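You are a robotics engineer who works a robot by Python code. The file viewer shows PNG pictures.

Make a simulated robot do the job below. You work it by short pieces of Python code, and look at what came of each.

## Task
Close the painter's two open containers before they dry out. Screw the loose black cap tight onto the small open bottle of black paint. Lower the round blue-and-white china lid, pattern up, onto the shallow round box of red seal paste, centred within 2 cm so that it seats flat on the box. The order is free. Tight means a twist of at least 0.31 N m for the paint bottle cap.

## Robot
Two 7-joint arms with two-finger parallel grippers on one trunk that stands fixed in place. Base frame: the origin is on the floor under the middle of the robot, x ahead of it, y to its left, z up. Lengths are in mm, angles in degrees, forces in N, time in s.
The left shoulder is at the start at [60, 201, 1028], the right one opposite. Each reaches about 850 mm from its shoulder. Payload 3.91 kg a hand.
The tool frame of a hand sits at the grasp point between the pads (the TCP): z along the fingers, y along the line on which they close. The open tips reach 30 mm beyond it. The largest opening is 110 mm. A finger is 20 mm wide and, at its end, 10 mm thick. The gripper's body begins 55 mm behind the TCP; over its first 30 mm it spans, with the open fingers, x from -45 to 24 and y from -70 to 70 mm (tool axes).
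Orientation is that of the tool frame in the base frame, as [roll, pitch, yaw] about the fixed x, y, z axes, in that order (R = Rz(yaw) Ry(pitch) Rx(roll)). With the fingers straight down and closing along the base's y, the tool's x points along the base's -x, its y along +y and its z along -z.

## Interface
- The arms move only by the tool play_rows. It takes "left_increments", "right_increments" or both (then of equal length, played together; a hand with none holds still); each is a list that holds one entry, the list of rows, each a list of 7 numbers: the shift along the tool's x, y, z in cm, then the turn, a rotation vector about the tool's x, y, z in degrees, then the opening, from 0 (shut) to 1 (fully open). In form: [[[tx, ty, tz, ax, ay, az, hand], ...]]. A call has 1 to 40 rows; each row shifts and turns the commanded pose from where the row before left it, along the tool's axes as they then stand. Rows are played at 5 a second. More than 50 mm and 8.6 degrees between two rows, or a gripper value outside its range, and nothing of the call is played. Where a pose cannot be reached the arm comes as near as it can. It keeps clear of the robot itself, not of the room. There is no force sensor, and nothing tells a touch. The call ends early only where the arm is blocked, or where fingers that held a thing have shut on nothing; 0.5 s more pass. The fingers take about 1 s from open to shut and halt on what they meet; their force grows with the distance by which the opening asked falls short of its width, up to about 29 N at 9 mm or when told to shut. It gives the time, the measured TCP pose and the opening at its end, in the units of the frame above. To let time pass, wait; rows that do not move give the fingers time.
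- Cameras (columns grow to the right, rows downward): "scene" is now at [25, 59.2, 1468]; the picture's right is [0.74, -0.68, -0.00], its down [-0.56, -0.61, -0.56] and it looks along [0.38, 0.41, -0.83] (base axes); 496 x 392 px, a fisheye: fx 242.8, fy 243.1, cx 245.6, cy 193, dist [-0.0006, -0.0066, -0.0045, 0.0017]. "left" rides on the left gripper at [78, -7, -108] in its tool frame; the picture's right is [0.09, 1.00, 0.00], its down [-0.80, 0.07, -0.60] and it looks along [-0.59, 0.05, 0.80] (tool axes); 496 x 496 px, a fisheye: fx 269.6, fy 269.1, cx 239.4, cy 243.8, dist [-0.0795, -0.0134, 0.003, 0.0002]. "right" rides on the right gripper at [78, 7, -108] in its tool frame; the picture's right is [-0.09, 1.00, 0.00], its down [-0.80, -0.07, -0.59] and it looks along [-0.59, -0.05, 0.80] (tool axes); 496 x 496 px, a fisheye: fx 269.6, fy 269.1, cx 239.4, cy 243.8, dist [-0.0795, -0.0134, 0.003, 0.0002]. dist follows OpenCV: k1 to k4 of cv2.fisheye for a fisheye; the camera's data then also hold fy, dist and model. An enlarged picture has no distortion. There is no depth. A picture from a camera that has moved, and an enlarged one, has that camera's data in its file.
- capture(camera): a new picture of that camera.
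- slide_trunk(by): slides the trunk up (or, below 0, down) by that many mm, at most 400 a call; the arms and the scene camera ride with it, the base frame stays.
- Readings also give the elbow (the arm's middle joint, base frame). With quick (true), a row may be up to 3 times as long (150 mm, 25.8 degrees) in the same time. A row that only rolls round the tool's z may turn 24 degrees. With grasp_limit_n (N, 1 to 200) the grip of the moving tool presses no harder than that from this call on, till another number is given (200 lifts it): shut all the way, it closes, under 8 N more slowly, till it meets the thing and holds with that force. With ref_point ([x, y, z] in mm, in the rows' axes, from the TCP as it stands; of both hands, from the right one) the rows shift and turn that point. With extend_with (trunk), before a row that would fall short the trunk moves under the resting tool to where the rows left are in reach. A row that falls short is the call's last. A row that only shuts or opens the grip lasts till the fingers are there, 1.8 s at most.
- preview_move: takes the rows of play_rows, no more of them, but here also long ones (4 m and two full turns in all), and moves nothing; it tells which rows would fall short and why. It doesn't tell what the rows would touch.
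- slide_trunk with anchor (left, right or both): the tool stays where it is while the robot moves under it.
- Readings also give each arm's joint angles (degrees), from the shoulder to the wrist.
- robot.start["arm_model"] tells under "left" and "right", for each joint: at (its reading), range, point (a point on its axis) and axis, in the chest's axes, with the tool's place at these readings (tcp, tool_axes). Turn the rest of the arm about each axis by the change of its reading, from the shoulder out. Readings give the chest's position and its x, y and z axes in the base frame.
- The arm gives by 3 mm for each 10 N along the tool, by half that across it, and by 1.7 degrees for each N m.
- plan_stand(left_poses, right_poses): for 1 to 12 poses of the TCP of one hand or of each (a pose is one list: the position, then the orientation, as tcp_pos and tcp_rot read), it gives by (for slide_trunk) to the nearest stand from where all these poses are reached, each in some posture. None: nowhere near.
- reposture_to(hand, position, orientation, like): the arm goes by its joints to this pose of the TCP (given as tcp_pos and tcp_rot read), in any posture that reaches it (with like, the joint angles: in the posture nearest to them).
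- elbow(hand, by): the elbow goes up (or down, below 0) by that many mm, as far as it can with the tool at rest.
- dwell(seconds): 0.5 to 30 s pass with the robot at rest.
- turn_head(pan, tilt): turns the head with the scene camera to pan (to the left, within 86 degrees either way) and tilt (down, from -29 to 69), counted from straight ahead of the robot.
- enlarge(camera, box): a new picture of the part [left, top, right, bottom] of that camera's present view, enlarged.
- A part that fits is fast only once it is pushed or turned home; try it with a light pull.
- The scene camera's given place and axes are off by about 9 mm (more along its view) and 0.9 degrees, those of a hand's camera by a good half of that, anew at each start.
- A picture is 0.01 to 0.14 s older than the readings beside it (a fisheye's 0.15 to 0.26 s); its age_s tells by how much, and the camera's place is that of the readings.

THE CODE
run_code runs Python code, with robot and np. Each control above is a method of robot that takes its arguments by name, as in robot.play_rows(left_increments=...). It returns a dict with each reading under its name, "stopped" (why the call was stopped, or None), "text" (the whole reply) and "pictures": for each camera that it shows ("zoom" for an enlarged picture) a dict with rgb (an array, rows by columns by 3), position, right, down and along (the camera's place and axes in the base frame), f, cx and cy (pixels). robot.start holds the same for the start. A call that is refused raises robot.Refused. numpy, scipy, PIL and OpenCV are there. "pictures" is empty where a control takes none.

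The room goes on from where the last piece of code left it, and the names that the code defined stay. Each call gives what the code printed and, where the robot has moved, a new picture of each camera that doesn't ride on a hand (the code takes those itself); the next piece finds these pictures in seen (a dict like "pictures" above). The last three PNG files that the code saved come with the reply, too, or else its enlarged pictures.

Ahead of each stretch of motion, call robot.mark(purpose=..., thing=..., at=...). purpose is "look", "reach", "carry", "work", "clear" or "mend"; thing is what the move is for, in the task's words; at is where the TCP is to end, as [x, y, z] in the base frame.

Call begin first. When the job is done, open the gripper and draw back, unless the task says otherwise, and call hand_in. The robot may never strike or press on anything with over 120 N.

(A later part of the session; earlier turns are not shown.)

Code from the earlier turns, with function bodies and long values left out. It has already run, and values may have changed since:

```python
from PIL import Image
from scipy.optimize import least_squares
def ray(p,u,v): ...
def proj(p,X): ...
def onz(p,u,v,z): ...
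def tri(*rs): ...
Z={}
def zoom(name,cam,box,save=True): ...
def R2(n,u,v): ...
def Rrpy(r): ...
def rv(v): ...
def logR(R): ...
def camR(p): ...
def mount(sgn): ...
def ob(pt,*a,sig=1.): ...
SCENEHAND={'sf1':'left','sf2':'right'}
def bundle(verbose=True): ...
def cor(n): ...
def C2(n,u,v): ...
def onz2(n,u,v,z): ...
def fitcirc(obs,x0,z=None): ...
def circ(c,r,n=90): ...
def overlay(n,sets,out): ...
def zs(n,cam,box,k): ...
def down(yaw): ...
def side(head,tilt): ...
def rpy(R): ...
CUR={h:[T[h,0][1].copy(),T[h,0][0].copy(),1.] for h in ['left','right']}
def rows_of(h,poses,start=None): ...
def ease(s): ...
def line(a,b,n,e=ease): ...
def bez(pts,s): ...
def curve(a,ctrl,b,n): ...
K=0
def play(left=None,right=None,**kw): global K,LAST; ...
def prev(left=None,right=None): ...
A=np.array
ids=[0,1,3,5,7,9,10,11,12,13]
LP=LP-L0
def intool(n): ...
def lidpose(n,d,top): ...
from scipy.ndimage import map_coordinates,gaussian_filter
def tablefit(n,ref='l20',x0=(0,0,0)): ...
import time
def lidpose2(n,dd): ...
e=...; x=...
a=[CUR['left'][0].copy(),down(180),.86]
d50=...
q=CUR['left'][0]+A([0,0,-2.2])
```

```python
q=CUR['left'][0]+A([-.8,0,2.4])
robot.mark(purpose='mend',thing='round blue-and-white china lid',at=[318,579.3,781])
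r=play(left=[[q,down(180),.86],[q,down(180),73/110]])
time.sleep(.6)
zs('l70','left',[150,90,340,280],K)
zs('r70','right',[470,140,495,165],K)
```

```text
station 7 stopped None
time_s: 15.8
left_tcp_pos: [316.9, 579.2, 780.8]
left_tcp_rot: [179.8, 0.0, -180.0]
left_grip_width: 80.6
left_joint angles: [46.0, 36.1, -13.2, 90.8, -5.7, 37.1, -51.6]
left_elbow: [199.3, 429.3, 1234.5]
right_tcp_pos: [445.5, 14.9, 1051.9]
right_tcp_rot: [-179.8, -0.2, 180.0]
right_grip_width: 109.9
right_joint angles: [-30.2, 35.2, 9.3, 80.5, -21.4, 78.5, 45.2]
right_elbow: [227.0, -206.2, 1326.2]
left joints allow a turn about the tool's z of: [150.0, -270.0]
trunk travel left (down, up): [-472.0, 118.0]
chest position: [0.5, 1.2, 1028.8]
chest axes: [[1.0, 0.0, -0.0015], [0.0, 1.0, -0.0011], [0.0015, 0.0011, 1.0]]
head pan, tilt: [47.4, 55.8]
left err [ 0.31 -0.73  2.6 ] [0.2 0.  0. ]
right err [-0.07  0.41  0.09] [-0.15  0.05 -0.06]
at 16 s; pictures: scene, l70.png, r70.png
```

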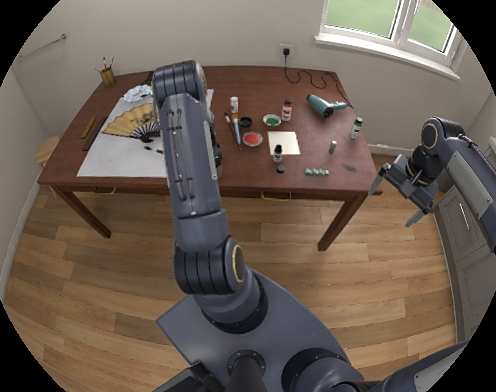

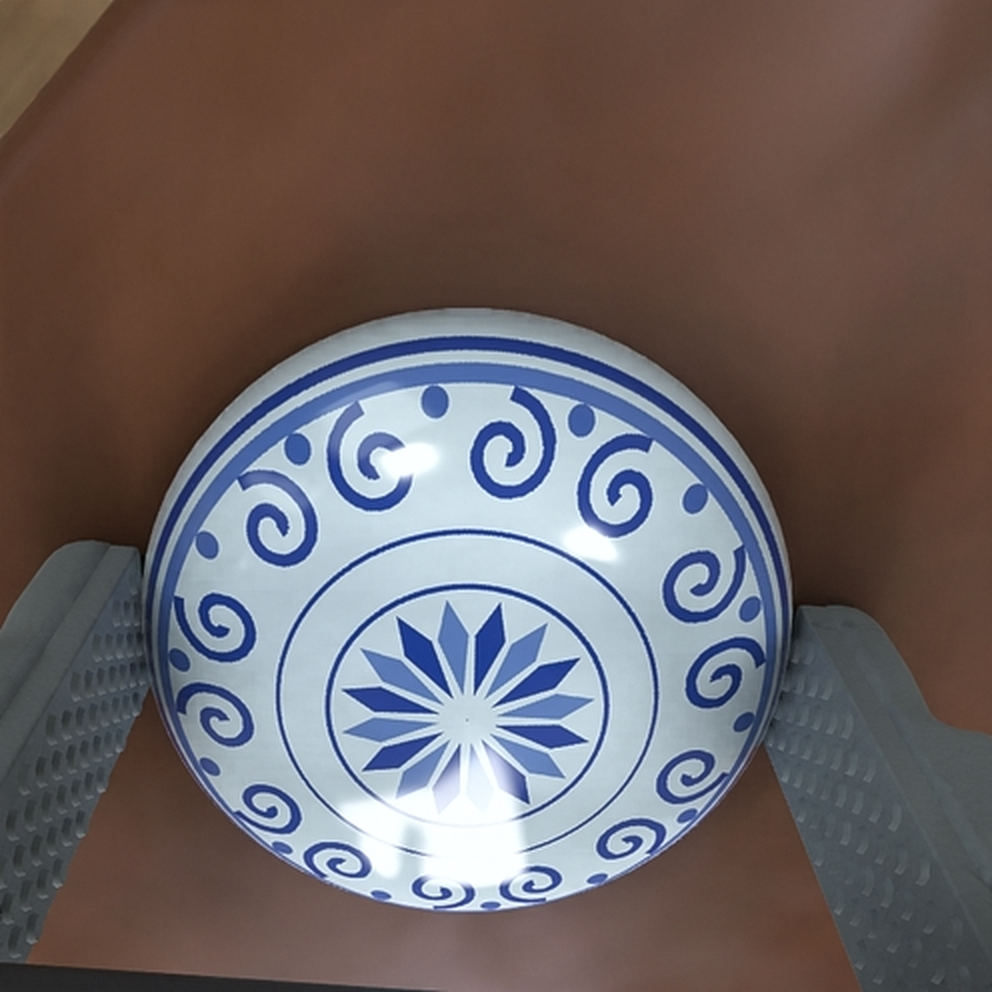

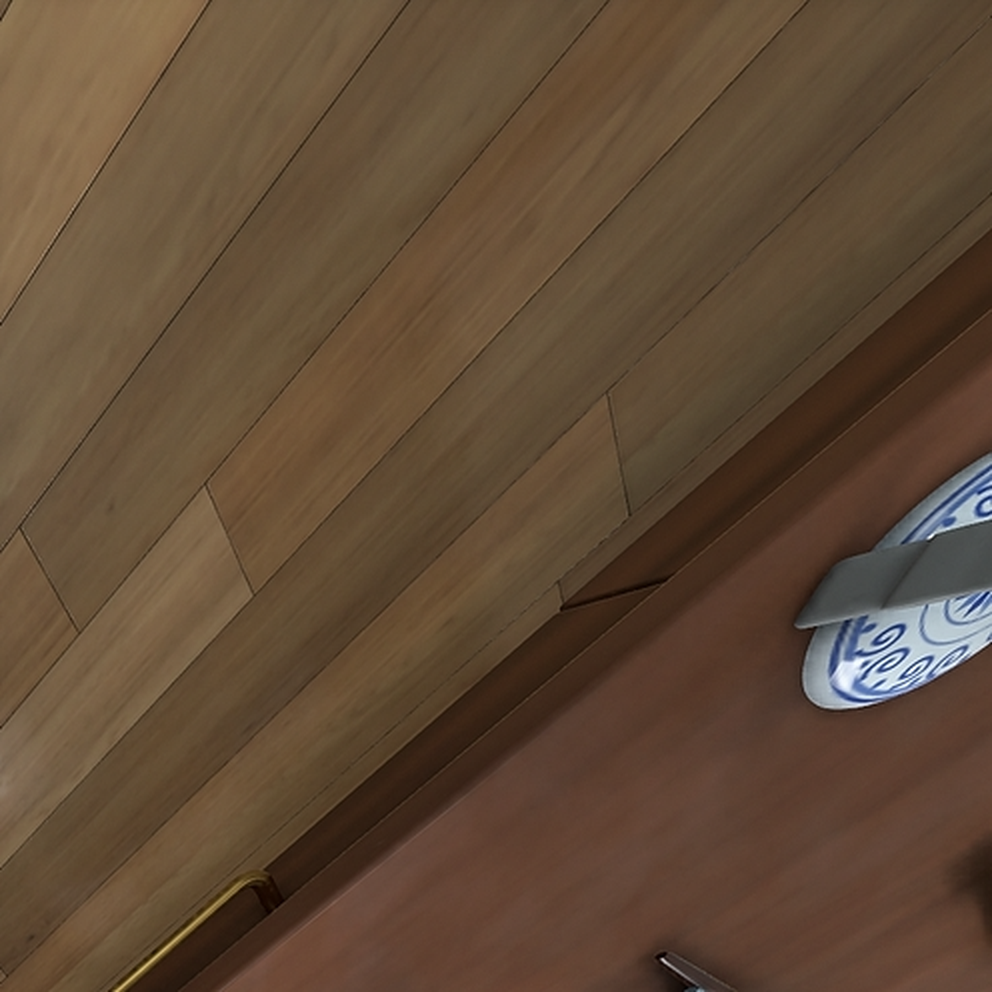

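```python
robot.mark(purpose='carry',thing='round blue-and-white china lid',at=[536.5,579.5,798])
q=CUR['left'][0]+A([0,0,6.])
r=play(left=line(CUR['left'],[q,down(180),73/110],3))
zs('l80','left',[150,90,340,280],K)
time.sleep(1.5)
zs('l81','left',[150,90,340,280],K)
zs('r80','right',[470,140,495,165],K)
```

```text
station 8 stopped None
time_s: 16.7
left_tcp_pos: [315.7, 578.6, 786.3]
left_tcp_rot: [179.8, -0.1, -180.0]
left_grip_width: 80.6
left_joint angles: [45.8, 35.3, -13.3, 91.1, -5.9, 37.6, -51.5]
left_elbow: [196.3, 429.1, 1240.0]
right_tcp_pos: [445.6, 15.0, 1051.9]
right_tcp_rot: [-179.8, -0.2, 180.0]
right_grip_width: 109.9
right_joint angles: [-30.2, 35.2, 9.3, 80.5, -21.4, 78.5, 45.2]
right_elbow: [227.0, -206.2, 1326.2]
left joints allow a turn about the tool's z of: [150.0, -270.0]
trunk travel left (down, up): [-472.0, 118.0]
chest position: [0.7, 1.4, 1028.8]
chest axes: [[1.0, 0.0, -0.0017], [0.0, 1.0, -0.0014], [0.0017, 0.0014, 1.0]]
head pan, tilt: [47.4, 55.8]
left err [-0.89 -1.33  2.1 ] [ 0.2  0.1 -0. ]
right err [0.03 0.51 0.09] [-0.15  0.05 -0.06]
at 17 s; pictures: scene, l80.png, l81.png, r80.png
```

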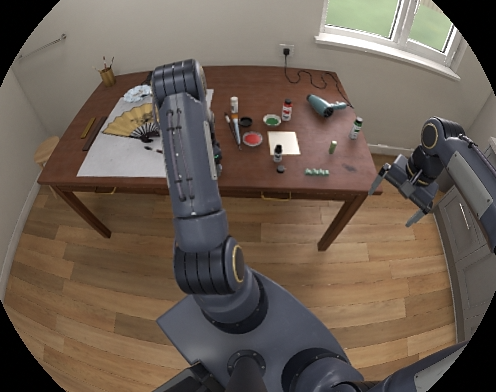

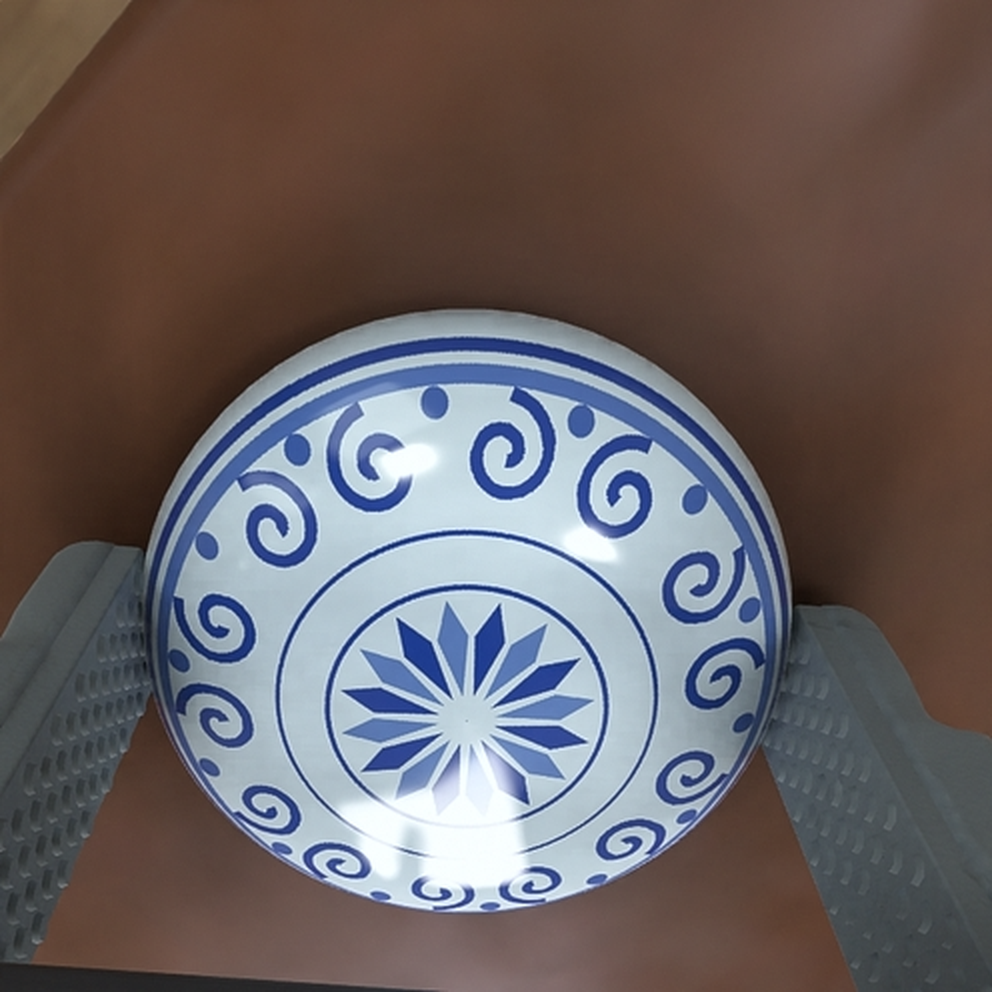

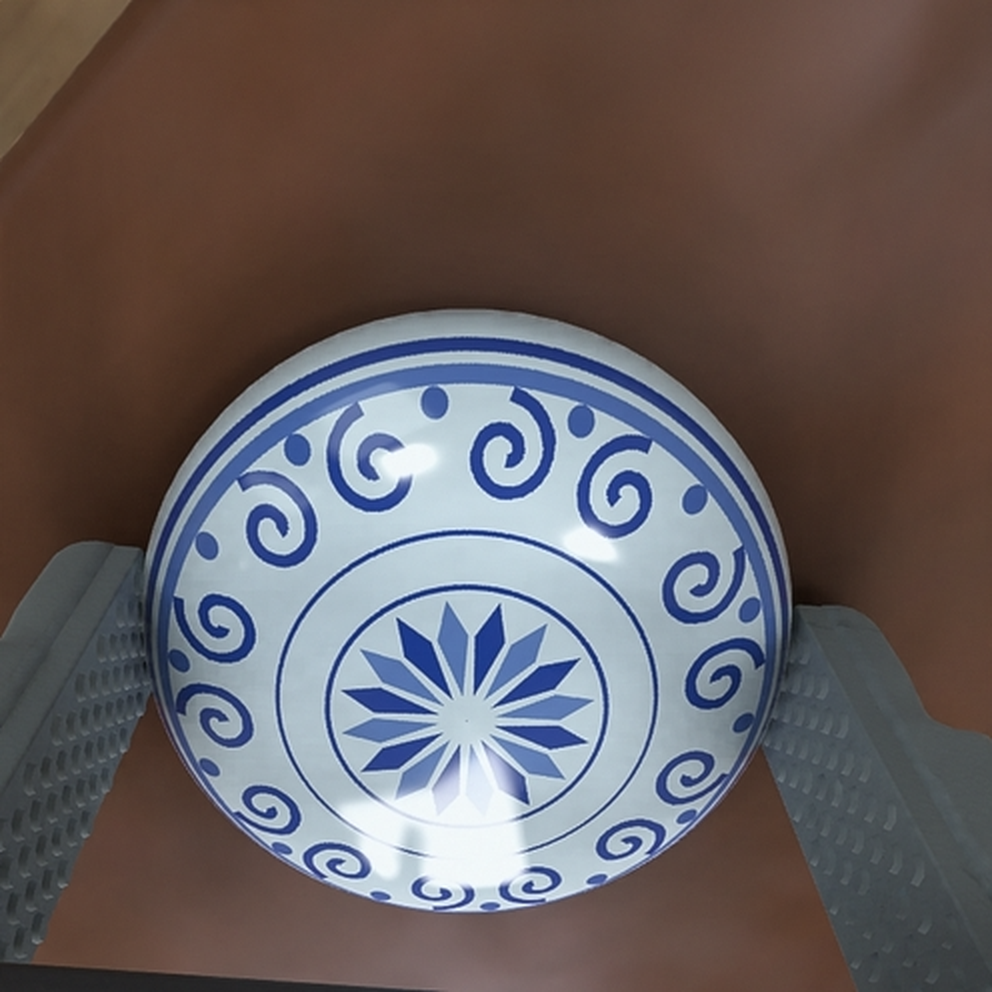

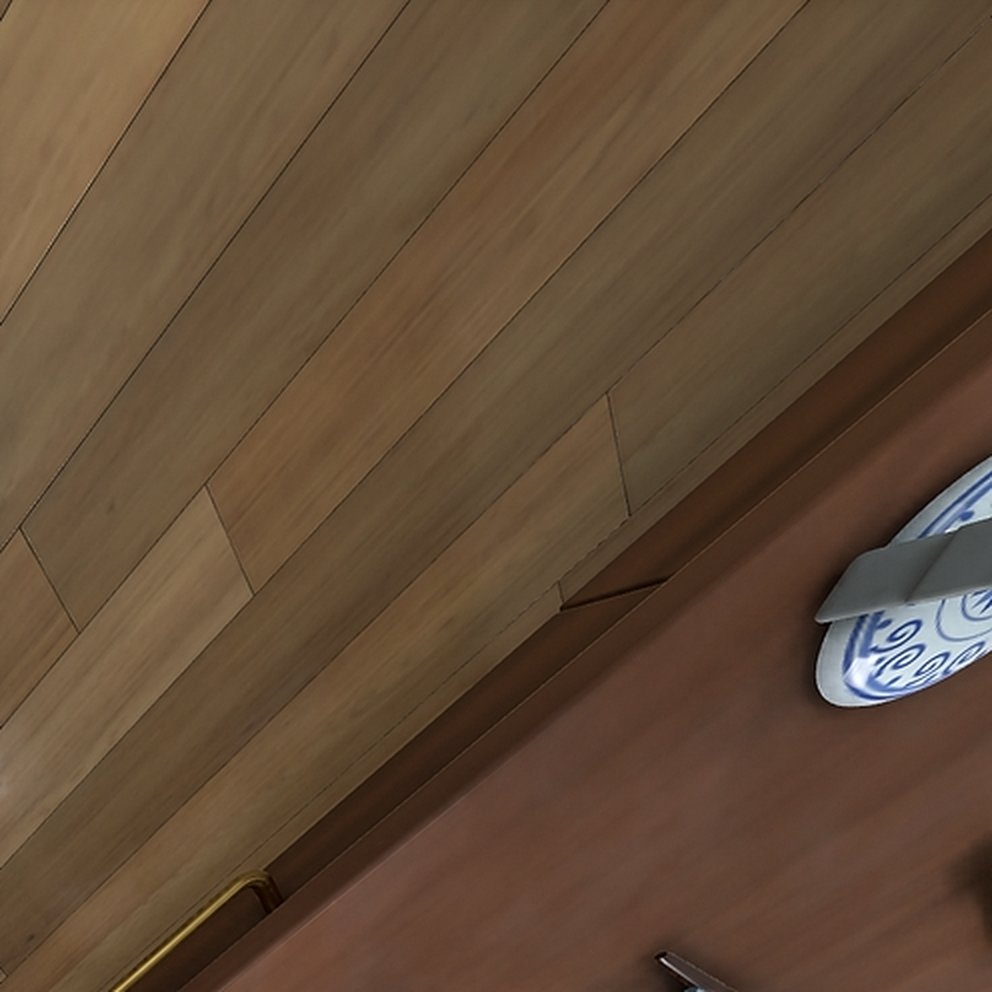

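```python
d80=[(434,402),(581,421),(695,499),(750,610),(744,722),(687,818),(597,880),(490,906),(380,896),(281,849),(209,767),(179,660),(207,546),(297,450)]
print(lidpose('l81',d80,(467,720)))
gL=73/110
robot.mark(purpose='carry',thing='round blue-and-white china lid',at=[536.5,579.5,798])
r=play(left=curve(CUR['left'],[A([330,580,825.]),A([450,580,828.])],[A([536,580.5,822.]),down(180),gL],13))
time.sleep(.6)
zs('l90','left',[150,90,340,280],K)
zs('s90','scene',[235,115,295,175],K)
zs('r90','right',[450,160,495,215],K)
```

```text
(array([  0.39,   0.16, -29.63,   0.2 ,  -0.09,  -0.78]), np.float64(0.2673491734971972))
station 9 stopped None
time_s: 19.8
left_tcp_pos: [535.8, 578.6, 823.6]
left_tcp_rot: [179.9, -0.1, 179.9]
left_grip_width: 80.6
left_joint angles: [32.2, 57.3, -12.4, 42.8, -5.8, 68.0, -36.3]
left_elbow: [298.9, 405.5, 1144.5]
right_tcp_pos: [445.7, 15.1, 1051.8]
right_tcp_rot: [-179.8, -0.2, 180.0]
right_grip_width: 109.9
right_joint angles: [-30.2, 35.1, 9.3, 80.6, -21.4, 78.4, 45.3]
right_elbow: [228.9, -203.4, 1322.8]
left joints allow a turn about the tool's z of: [140.0, -220.0]
trunk travel left (down, up): [-472.0, 118.0]
chest position: [2.1, 1.3, 1026.8]
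chest axes: [[1.0, 0.0, -0.0023], [0.0, 1.0, -0.0014], [0.0023, 0.0014, 1.0]]
head pan, tilt: [47.4, 55.8]
left err [-0.2 -1.9  1.6] [ 0.1  0.1 -0.1]
right err [ 0.13  0.61 -0.01] [-0.15  0.05 -0.06]
at 20 s; pictures: scene, l90.png, s90.png, r90.png
```

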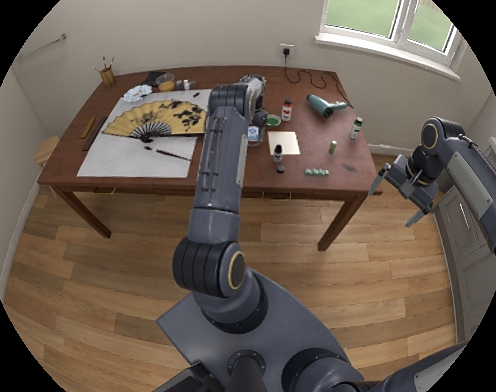

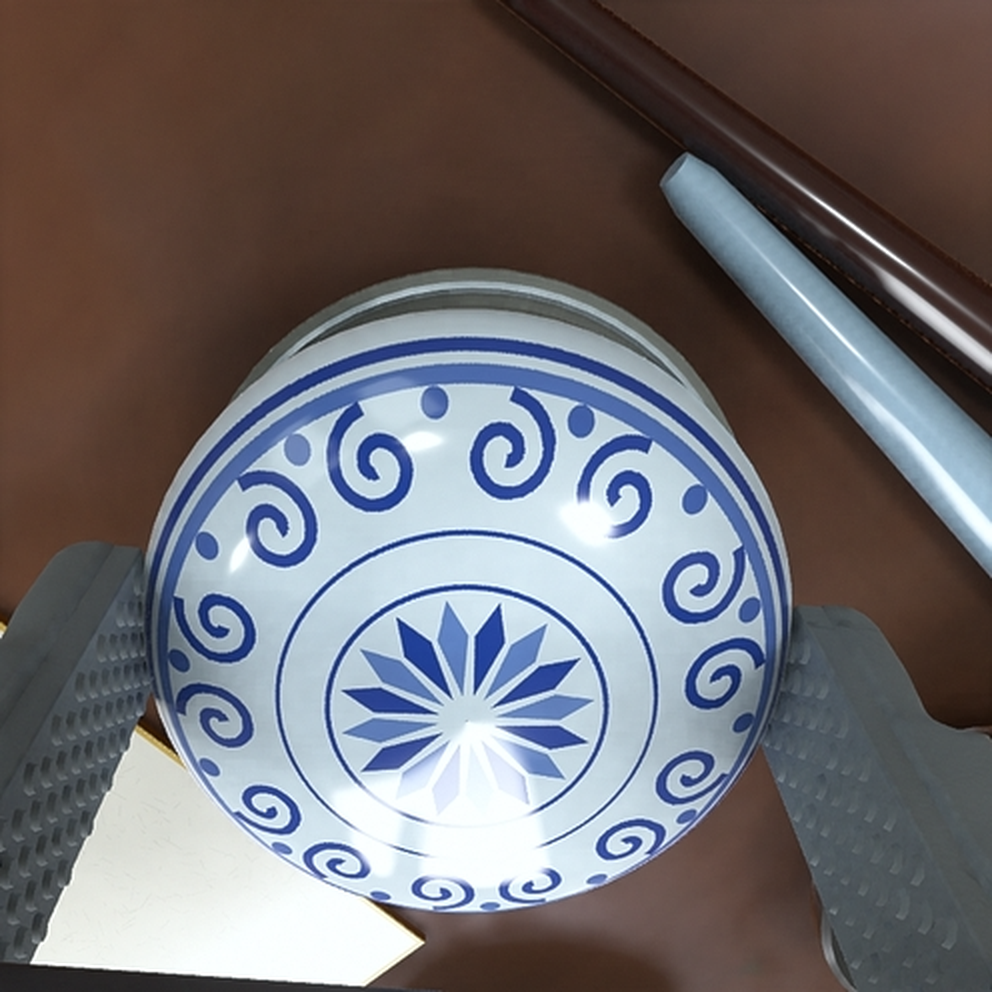

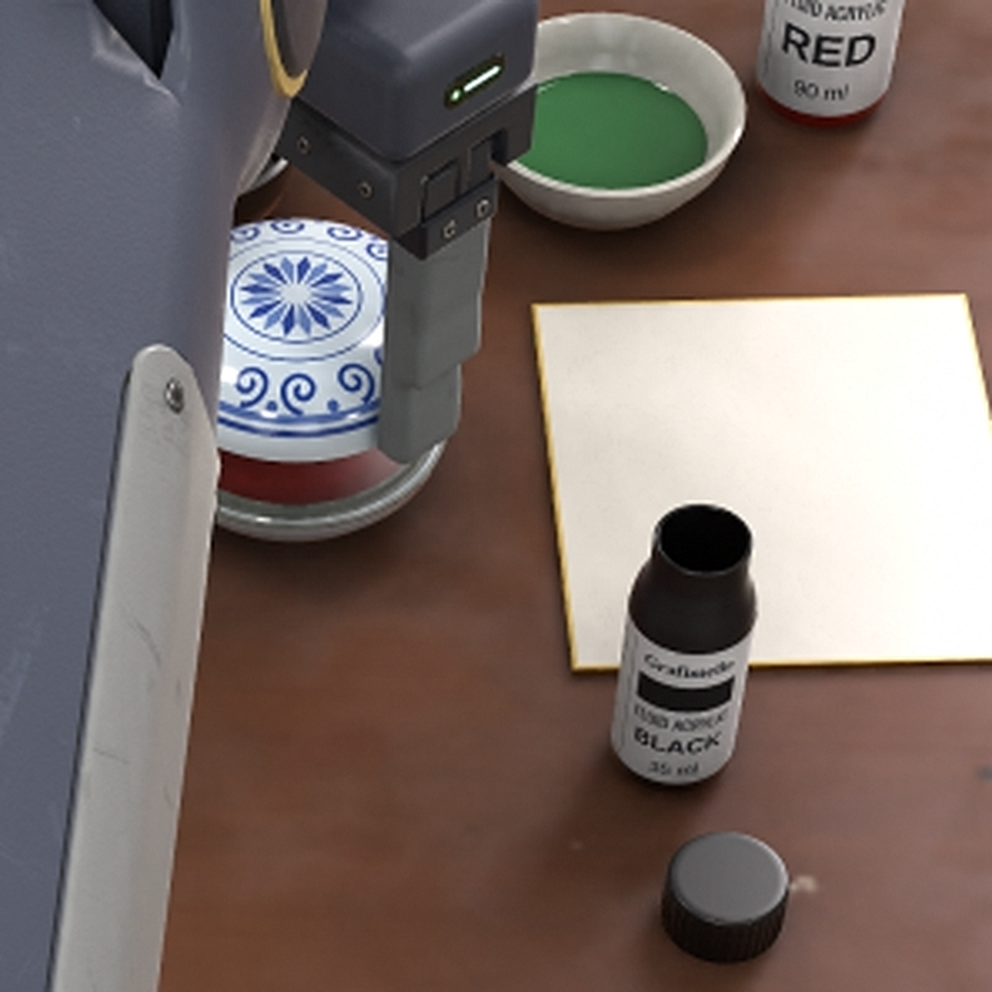

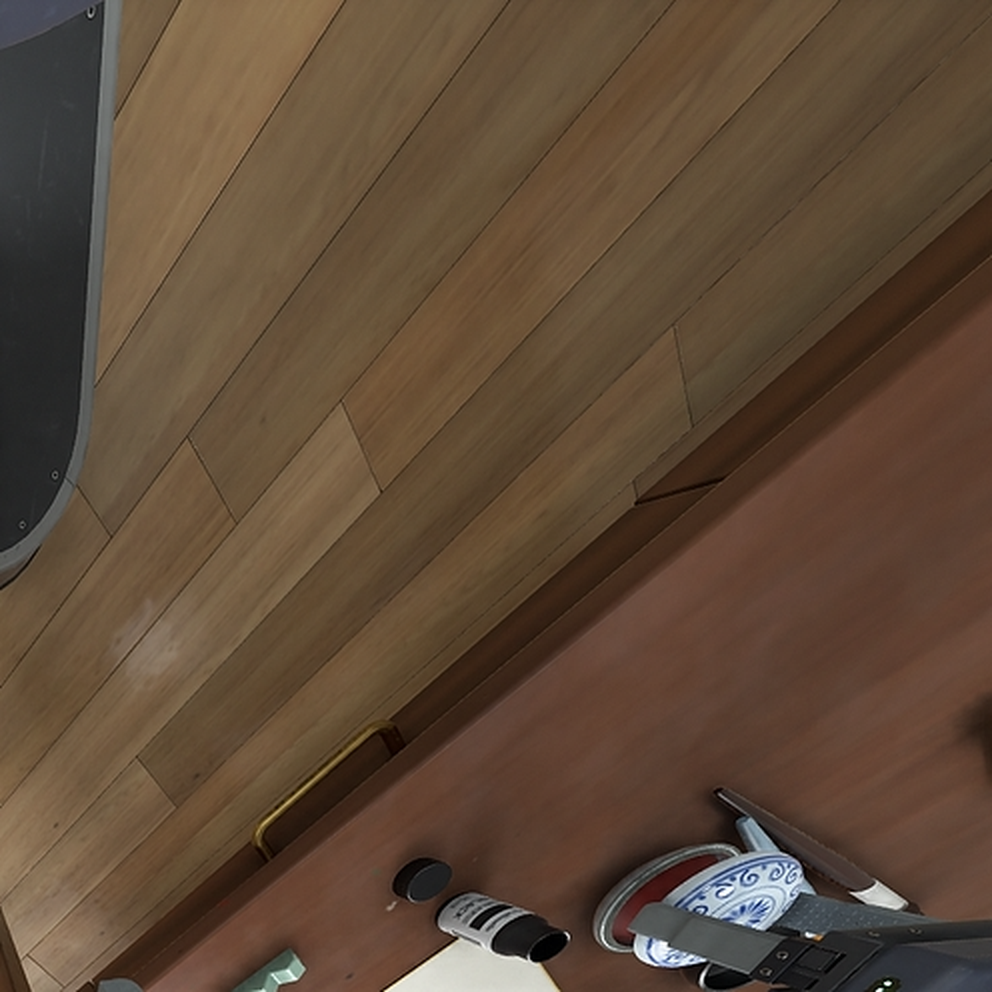

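```python
ob('brush2','l90',674,172,'r90',743,822);ob('c3','l90',426,940,'s90',532,305);ob('c1','s90',573,670);ob('c4','s90',966,294)
ob('mouth','s90',704,538,'r90',550,945);ob('captop','s90',728,877,'r90',428,883);ob('brush1','r90',718,791)
ob('T_si-','s90',303,145);ob('T_so-','s90',365,189);SCENEHAND['s90']='left'
ob('lid9','s90',296,293,'l90',467,720);ob('lid9b','s90',272,407,'l90',297,450);ob('lid9c','s90',333,406,'l90',207,546)
M,G,T,P=bundle()
print(T['left',9][1],rpy(T['left',9][0]))
bl=fitcirc({'s2':[(612,306),(821,308),(717,379),(716,234)],'l3':[(163,545),(534,500),(370,377),(325,677)]},[540,590,768,42]);print(bl)
c=bl[0][:2]
sets=[circ([*c,bl[0][2]],bl[0][3],120),circ([*c,767],41.5,120)]
overlay('l90',sets,'o1.png');overlay('l3',sets,'o2.png');overlay('s3',sets,'o3.png')
Image.open('o1.png').crop((200,220,780,480)).resize((1160,520),Image.LANCZOS).save('o1.png')
Image.open('o2.png').crop((100,300,600,720)).resize((1000,840),Image.LANCZOS).save('o2.png')
Image.open('o3.png').crop((330,360,690,650)).resize((1080,870),Image.LANCZOS).save('o3.png')
```

```text
res ('T_a+', 'sf1') 1.4 mm
cost 45.894379561617846
mounts [[ 0.7   0.08  1.99 -0.66 -0.29  0.04]
 [-0.57  2.7  10.64 -0.44  0.06 -0.36]
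 [ 4.32 -5.64  4.82  0.06  0.03 -0.12]]
g [  9.71  29.83  23.98  45.89  25.17 -64.5  750.15 751.44   0.99] [0.09 0.5  0.44 0.21 0.15 0.79 1.19 1.23 0.28]
brush1 [463.38 572.14 757.1 ] [0.84 0.69 1.47]
brush2 [483.97 601.1  759.21] [0.66 0.57 1.24]
brush3 [288.22 662.71 756.28] [2.86 6.29 7.8 ]
bspot [592.55 381.63 750.15] [0.98 0.59 1.2 ]
c1 [539.38 476.81 751.42] [0.82 0.55 1.24]
c2 [630.96 397.74 751.45] [1.03 0.63 1.24]
c3 [628.54 579.23 751.45] [0.94 0.66 1.23]
c4 [720.28 500.4  751.45] [1.21 0.86 1.25]
captop [508.8  396.14 765.11] [0.82 0.51 1.25]
dot0 [282.86 568.94 761.4 ] [0.56 0.43 1.22]
dot1 [283.02 584.55 761.36] [0.58 0.48 1.32]
dot10 [331.6  544.33 761.65] [0.59 0.4  1.09]
dot11 [316.09 541.08 761.8 ] [0.58 0.4  1.1 ]
dot12 [301.31 544.78 761.42] [0.57 0.4  1.12]
dot13 [289.18 554.83 761.73] [0.56 0.41 1.16]
dot3 [302.42 607.86 761.12] [0.72 0.63 1.76]
dot5 [332.79 607.27 761.64] [0.73 0.54 1.4 ]
dot7 [351.23 583.16 761.68] [0.71 0.45 1.26]
dot9 [344.   553.7  761.51] [0.67 0.41 1.22]
fan [429.09 704.55 762.26] [3.85 5.45 7.51]
gspot [502.21 364.74 750.15] [0.84 0.52 1.2 ]
lid9 [536.15 579.12 812.53] [0.81 0.56 1.27]
lid9b [508.29 558.27 805.95] [0.66 0.52 1.17]
lid9c [520.08 548.21 805.81] [0.69 0.52 1.15]
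lidtop [317.08 576.17 767.78] [0.61 0.43 1.2 ]
mouth [538.28 441.33 826.15] [0.85 0.54 1.22]
paper [226.33 611.7  750.54] [0.65 0.81 1.2 ]
wspot [498.86 436.07 750.15] [0.81 0.52 1.2 ]
[536.23 579.06 824.11] [179.93  -0.14 179.93]
(array([537.61, 580.49, 771.19,  35.18]), np.float64(0.2647892732596679))
at 20 s; pictures: o1.png, o2.png, o3.png
```

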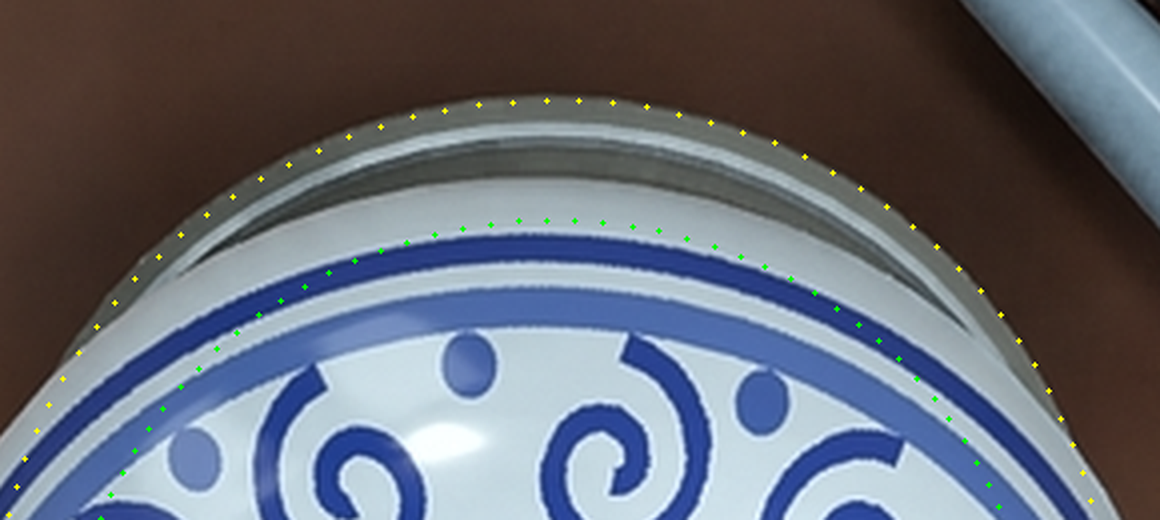

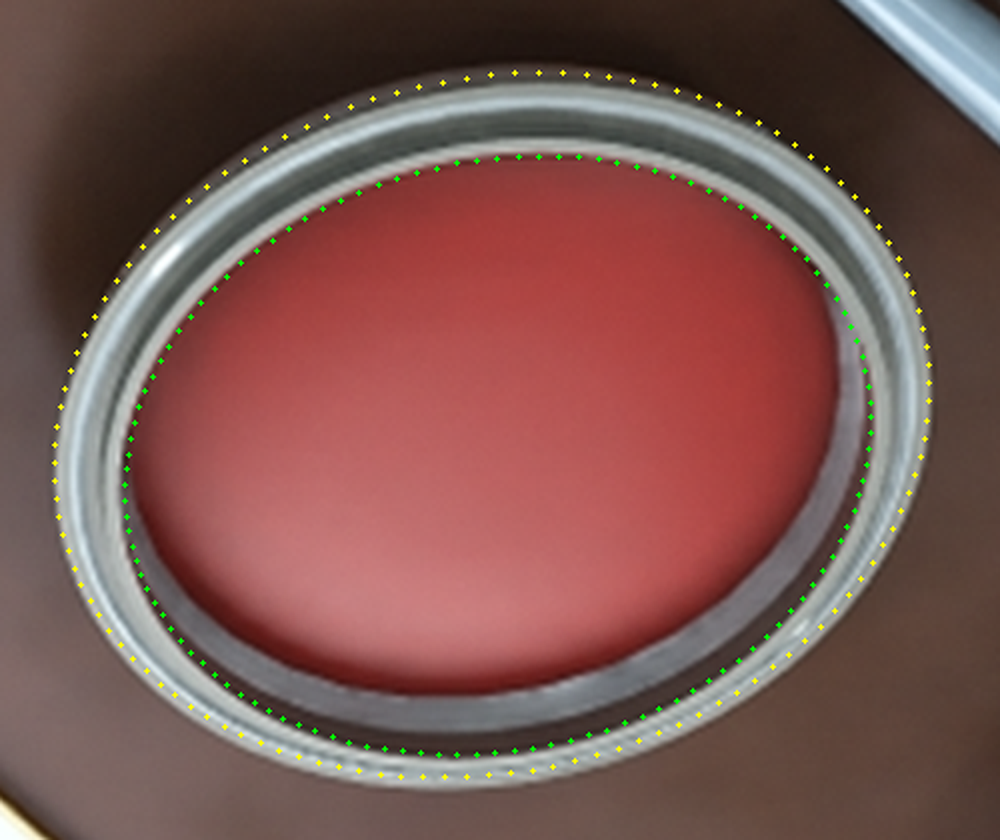

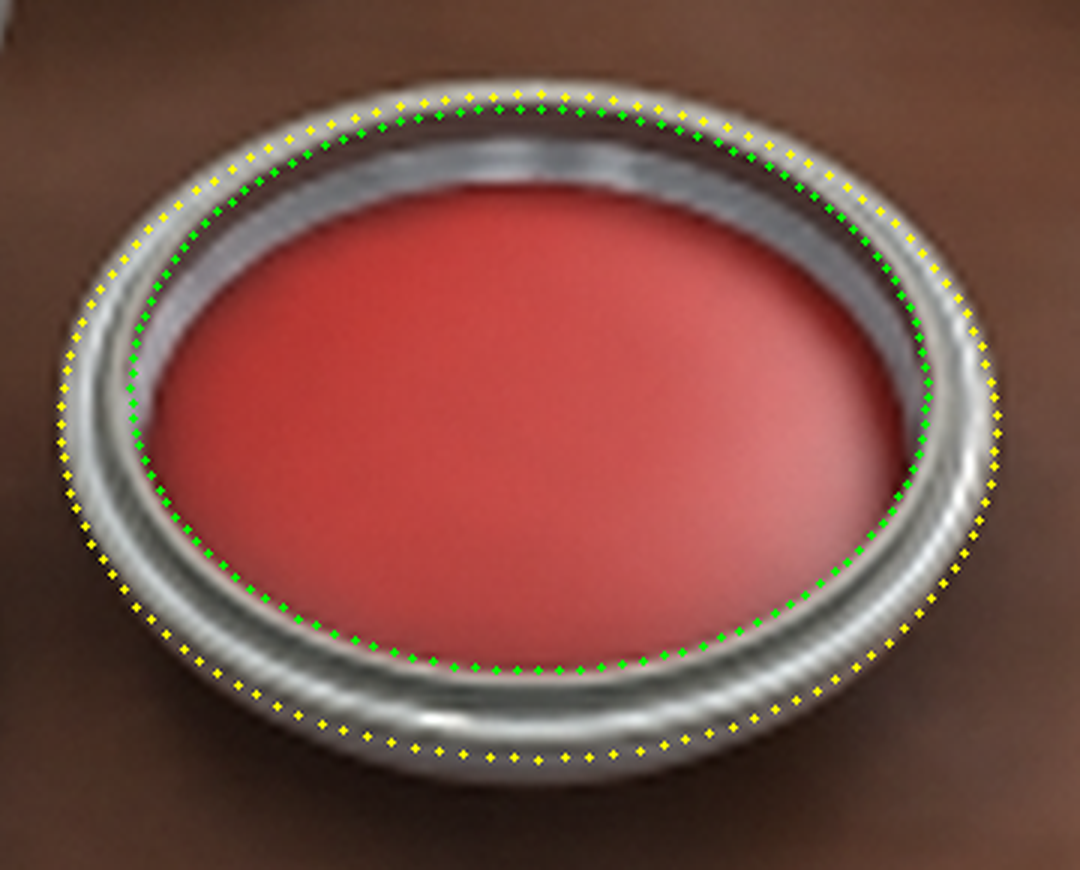

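```python
robot.mark(purpose='carry',thing='round blue-and-white china lid',at=[537.3,580.2,798])
q=CUR['left'][0]+A([1.1,1.1,-20.5])
r=play(left=line(CUR['left'],[q,down(180),gL],4))
time.sleep(.6)
zs('l100','left',[150,90,340,280],K)
zs('s100','scene',[235,115,295,175],K)
zs('r100','right',[450,160,495,215],K)
```

```text
station 10 stopped None
time_s: 21.1
left_tcp_pos: [538.9, 580.5, 802.5]
left_tcp_rot: [179.8, -0.1, -180.0]
left_grip_width: 80.6
left_joint angles: [33.0, 60.0, -12.2, 41.0, -5.6, 66.9, -36.4]
left_elbow: [309.1, 409.0, 1129.8]
right_tcp_pos: [445.7, 15.0, 1051.8]
right_tcp_rot: [-179.8, -0.2, 180.0]
right_grip_width: 109.9
right_joint angles: [-30.2, 35.1, 9.3, 80.6, -21.4, 78.4, 45.3]
right_elbow: [228.9, -203.4, 1322.8]
left joints allow a turn about the tool's z of: [140.0, -220.0]
trunk travel left (down, up): [-472.0, 118.0]
chest position: [2.1, 1.3, 1026.8]
chest axes: [[1.0, 0.0, -0.0023], [0.0, 1.0, -0.0014], [0.0023, 0.0014, 1.0]]
head pan, tilt: [47.4, 55.8]
left err [ 1.8 -1.1  1. ] [ 0.2  0.1 -0. ]
right err [ 0.13  0.51 -0.01] [-0.15  0.05 -0.06]
at 21 s; pictures: scene, l100.png, s100.png, r100.png
```

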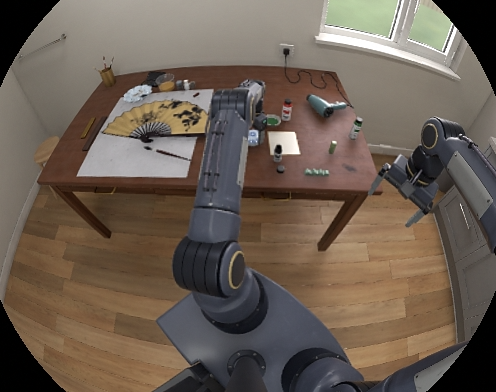

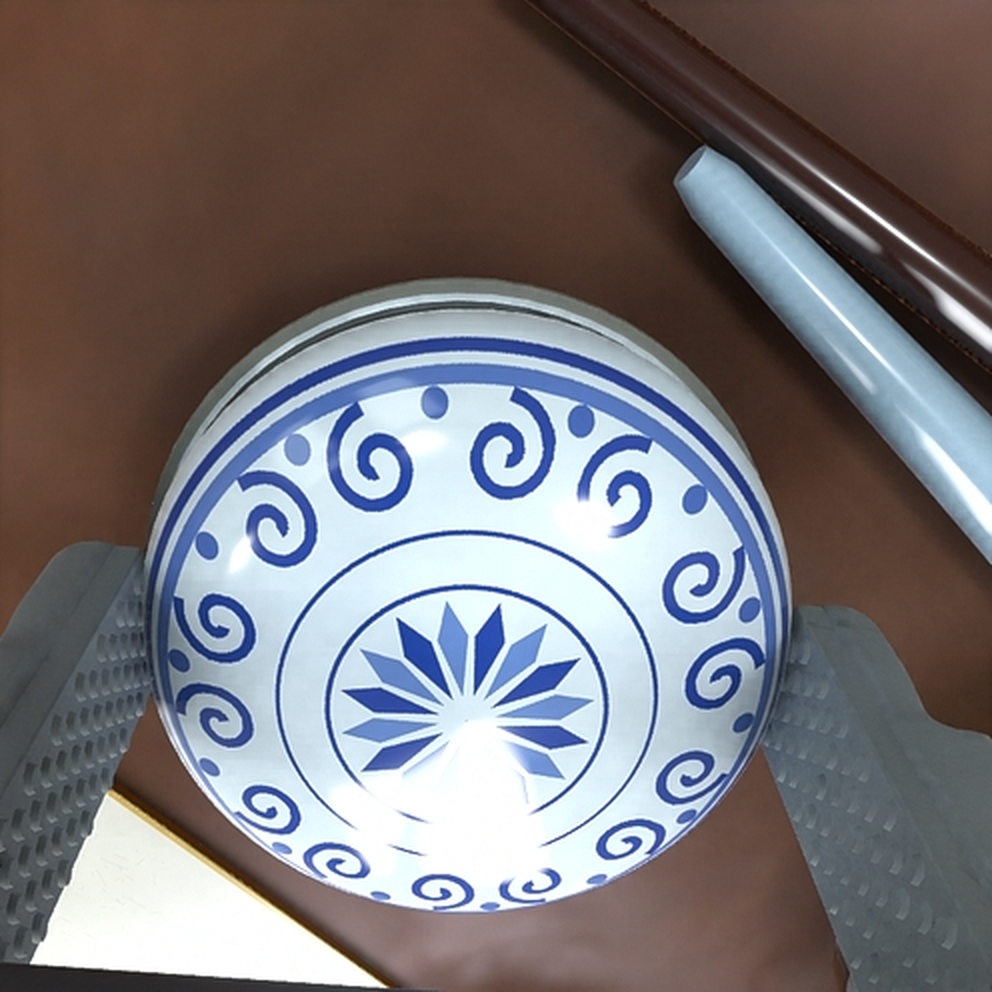

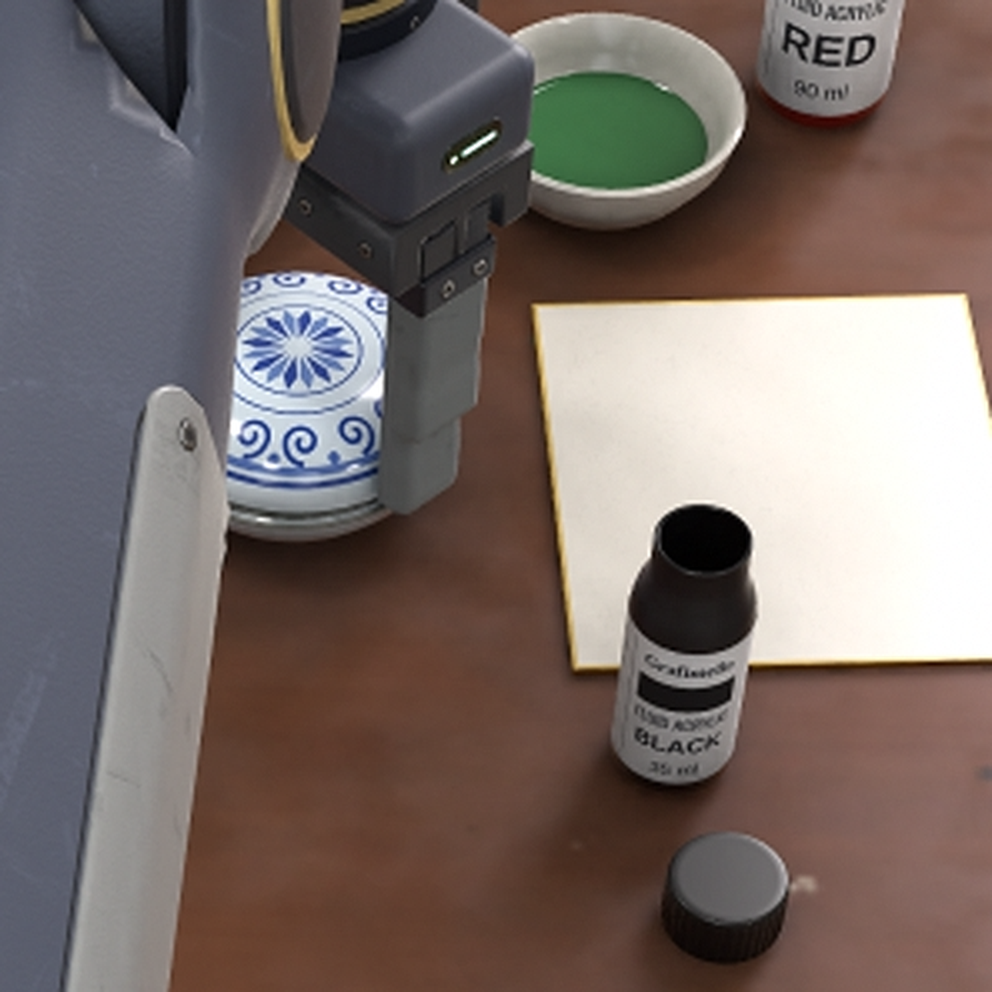

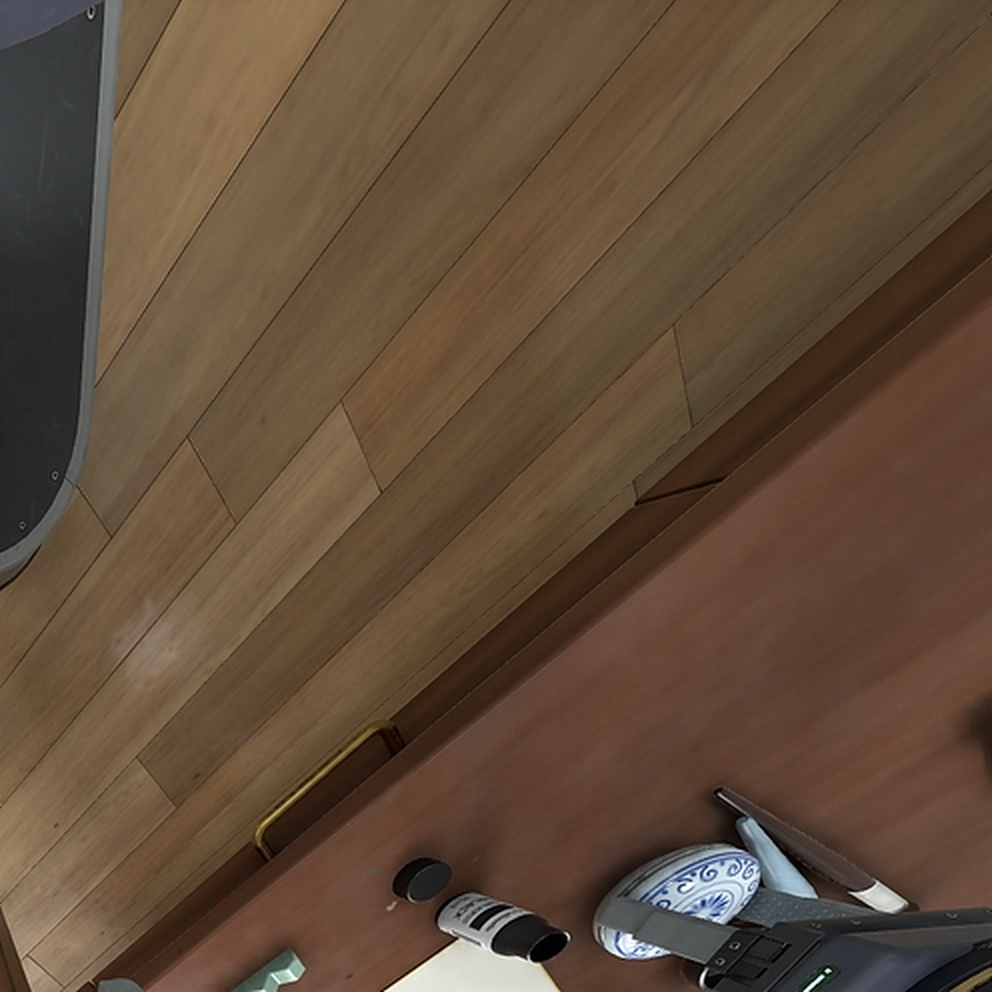

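```python
ob('brush2','l100',690,165);ob('c3','s100',532,305);ob('c1','s100',573,670);ob('c4','s100',966,294)
ob('mouth','s100',704,538);ob('captop','s100',728,877)
ob('T_si-','s100',305,207);ob('T_so-','s100',365,250);SCENEHAND['s100']='left'
ob('lid10','s100',299,348,'l100',467,720);ob('lid10b','s100',275,460,'l100',297,450);ob('lid10c','s100',334,459,'l100',207,546)
M,G,T,P=bundle(False)
print(P['lid9'],P['lid10'],T['left',10][1])
bl=fitcirc({'s2':[(612,306),(821,308),(717,379),(716,234)],'l3':[(163,545),(534,500),(370,377),(325,677)]},[540,590,768,42]);print(bl)
def edgefit(n,c,r,z,angs,w=2.5,sign=-1,fixr=True):
    im=gaussian_filter(Z[n]['rgb'].astype(float)[...,2],.7);p=cor(n);pts=[]
    for a in np.radians(angs):
        rr=np.arange(r-w,r+w,.05);X=np.c_[c[0]+rr*np.cos(a),c[1]+rr*np.sin(a),np.full(len(rr),z)]
        uv=proj(p,X);v=np.log(map_coordinates(im,[uv[:,1],uv[:,0]],order=3)+5);pts.append(X[np.argmax(sign*np.gradient(v)),:2])
    pts=A(pts);s=least_squares(lambda x:np.linalg.norm(pts-x[:2],axis=1)-(r if fixr else x[2]),[*c,r],loss='soft_l1',f_scale=.1)
    return s.x,np.median(abs(s.fun))
for n in ['l90','l100']:
    for fr in (True,False): print(n,edgefit(n,bl[0][:2],41.5,766,np.arange(140,236,3),w=1.5,fixr=fr))
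overlay('l100',[circ([*bl[0][:2],766],41.5,120),circ([*P['lid10'][:2],P['lid10'][2]-17.6],41.5,120)],'o1.png')
```

```text
[536.08 578.95 812.56] [539.65 580.95 790.35] [539.1  580.83 802.91]
(array([537.57, 580.33, 771.22,  35.18]), np.float64(0.2669432295243561))
l90 (array([537.33, 579.83,  41.5 ]), np.float64(0.06416936000811546))
l90 (array([538.28, 579.95,  42.37]), np.float64(0.026345744184304465))
l100 (array([537.57, 579.84,  41.5 ]), np.float64(0.061690550466884986))
l100 (array([538.44, 579.95,  42.3 ]), np.float64(0.022980129693657148))
at 21 s; pictures: o1.png
```

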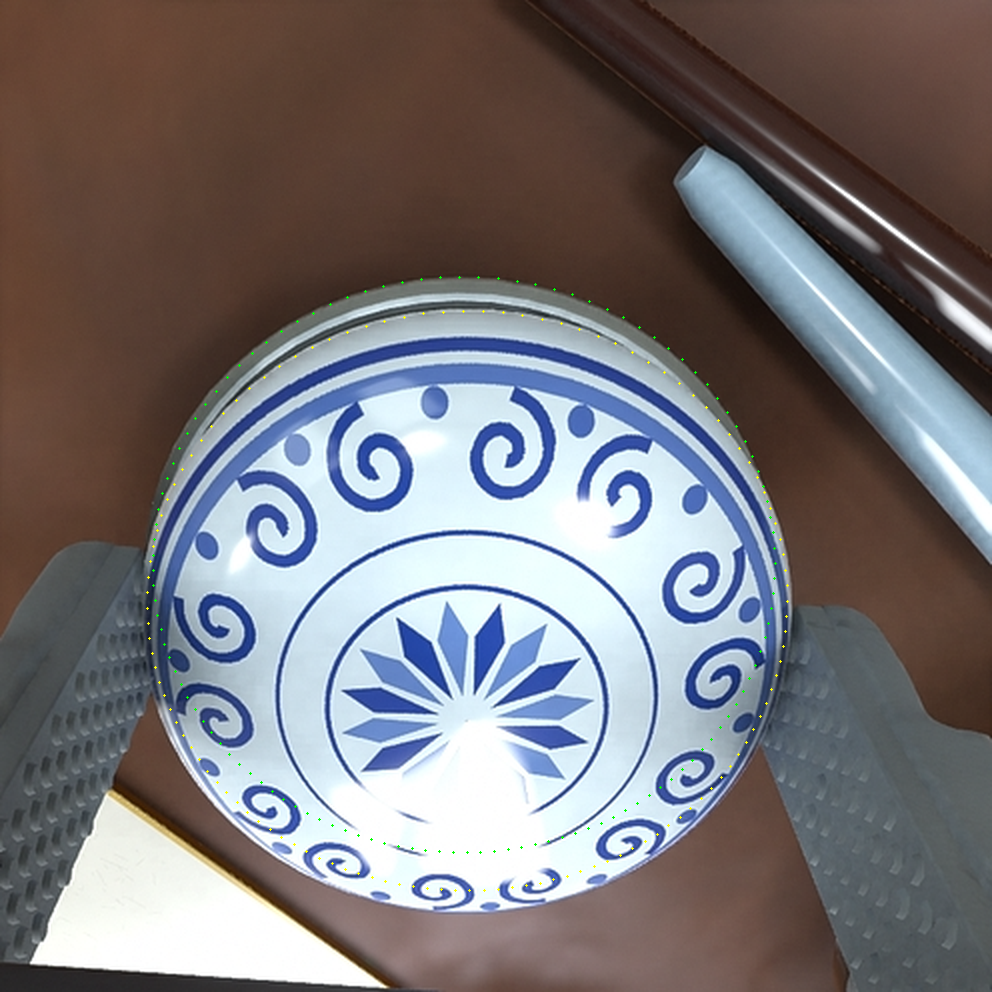

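```python
robot.mark(purpose='carry',thing='round blue-and-white china lid',at=[537.3,579.9,798.3])
q=CUR['left'][0].copy()
r=play(left=[[q+A([-1.3,-.8,-.5]),down(180),gL],[q+A([-1.4,-.9,-2.5]),down(180),gL],[q+A([-1.4,-.9,-5.0]),down(180),gL]])
time.sleep(.6)
zs('l110','left',[150,90,340,280],K)
zs('s110','scene',[235,115,295,175],K)
```

```text
station 11 stopped None
time_s: 22.0
left_tcp_pos: [535.4, 577.7, 800.7]
left_tcp_rot: [179.7, 0.0, -180.0]
left_grip_width: 80.6
left_joint angles: [32.9, 59.6, -12.3, 42.6, -5.7, 65.8, -36.3]
left_elbow: [305.1, 411.0, 1135.2]
right_tcp_pos: [445.5, 15.0, 1051.8]
right_tcp_rot: [-179.8, -0.2, 180.0]
right_grip_width: 109.9
right_joint angles: [-30.2, 35.2, 9.3, 80.6, -21.4, 78.4, 45.3]
right_elbow: [228.9, -203.4, 1322.8]
left joints allow a turn about the tool's z of: [150.0, -220.0]
trunk travel left (down, up): [-472.0, 118.0]
chest position: [1.8, 1.2, 1026.9]
chest axes: [[1.0, 0.0001, -0.002], [-0.0001, 1.0, -0.0012], [0.002, 0.0012, 1.0]]
head pan, tilt: [47.4, 55.8]
left err [-0.3 -3.   4.2] [0.3 0.  0. ]
right err [-0.07  0.51 -0.01] [-0.15  0.05 -0.06]
at 22 s; pictures: scene, l110.png, s110.png
```

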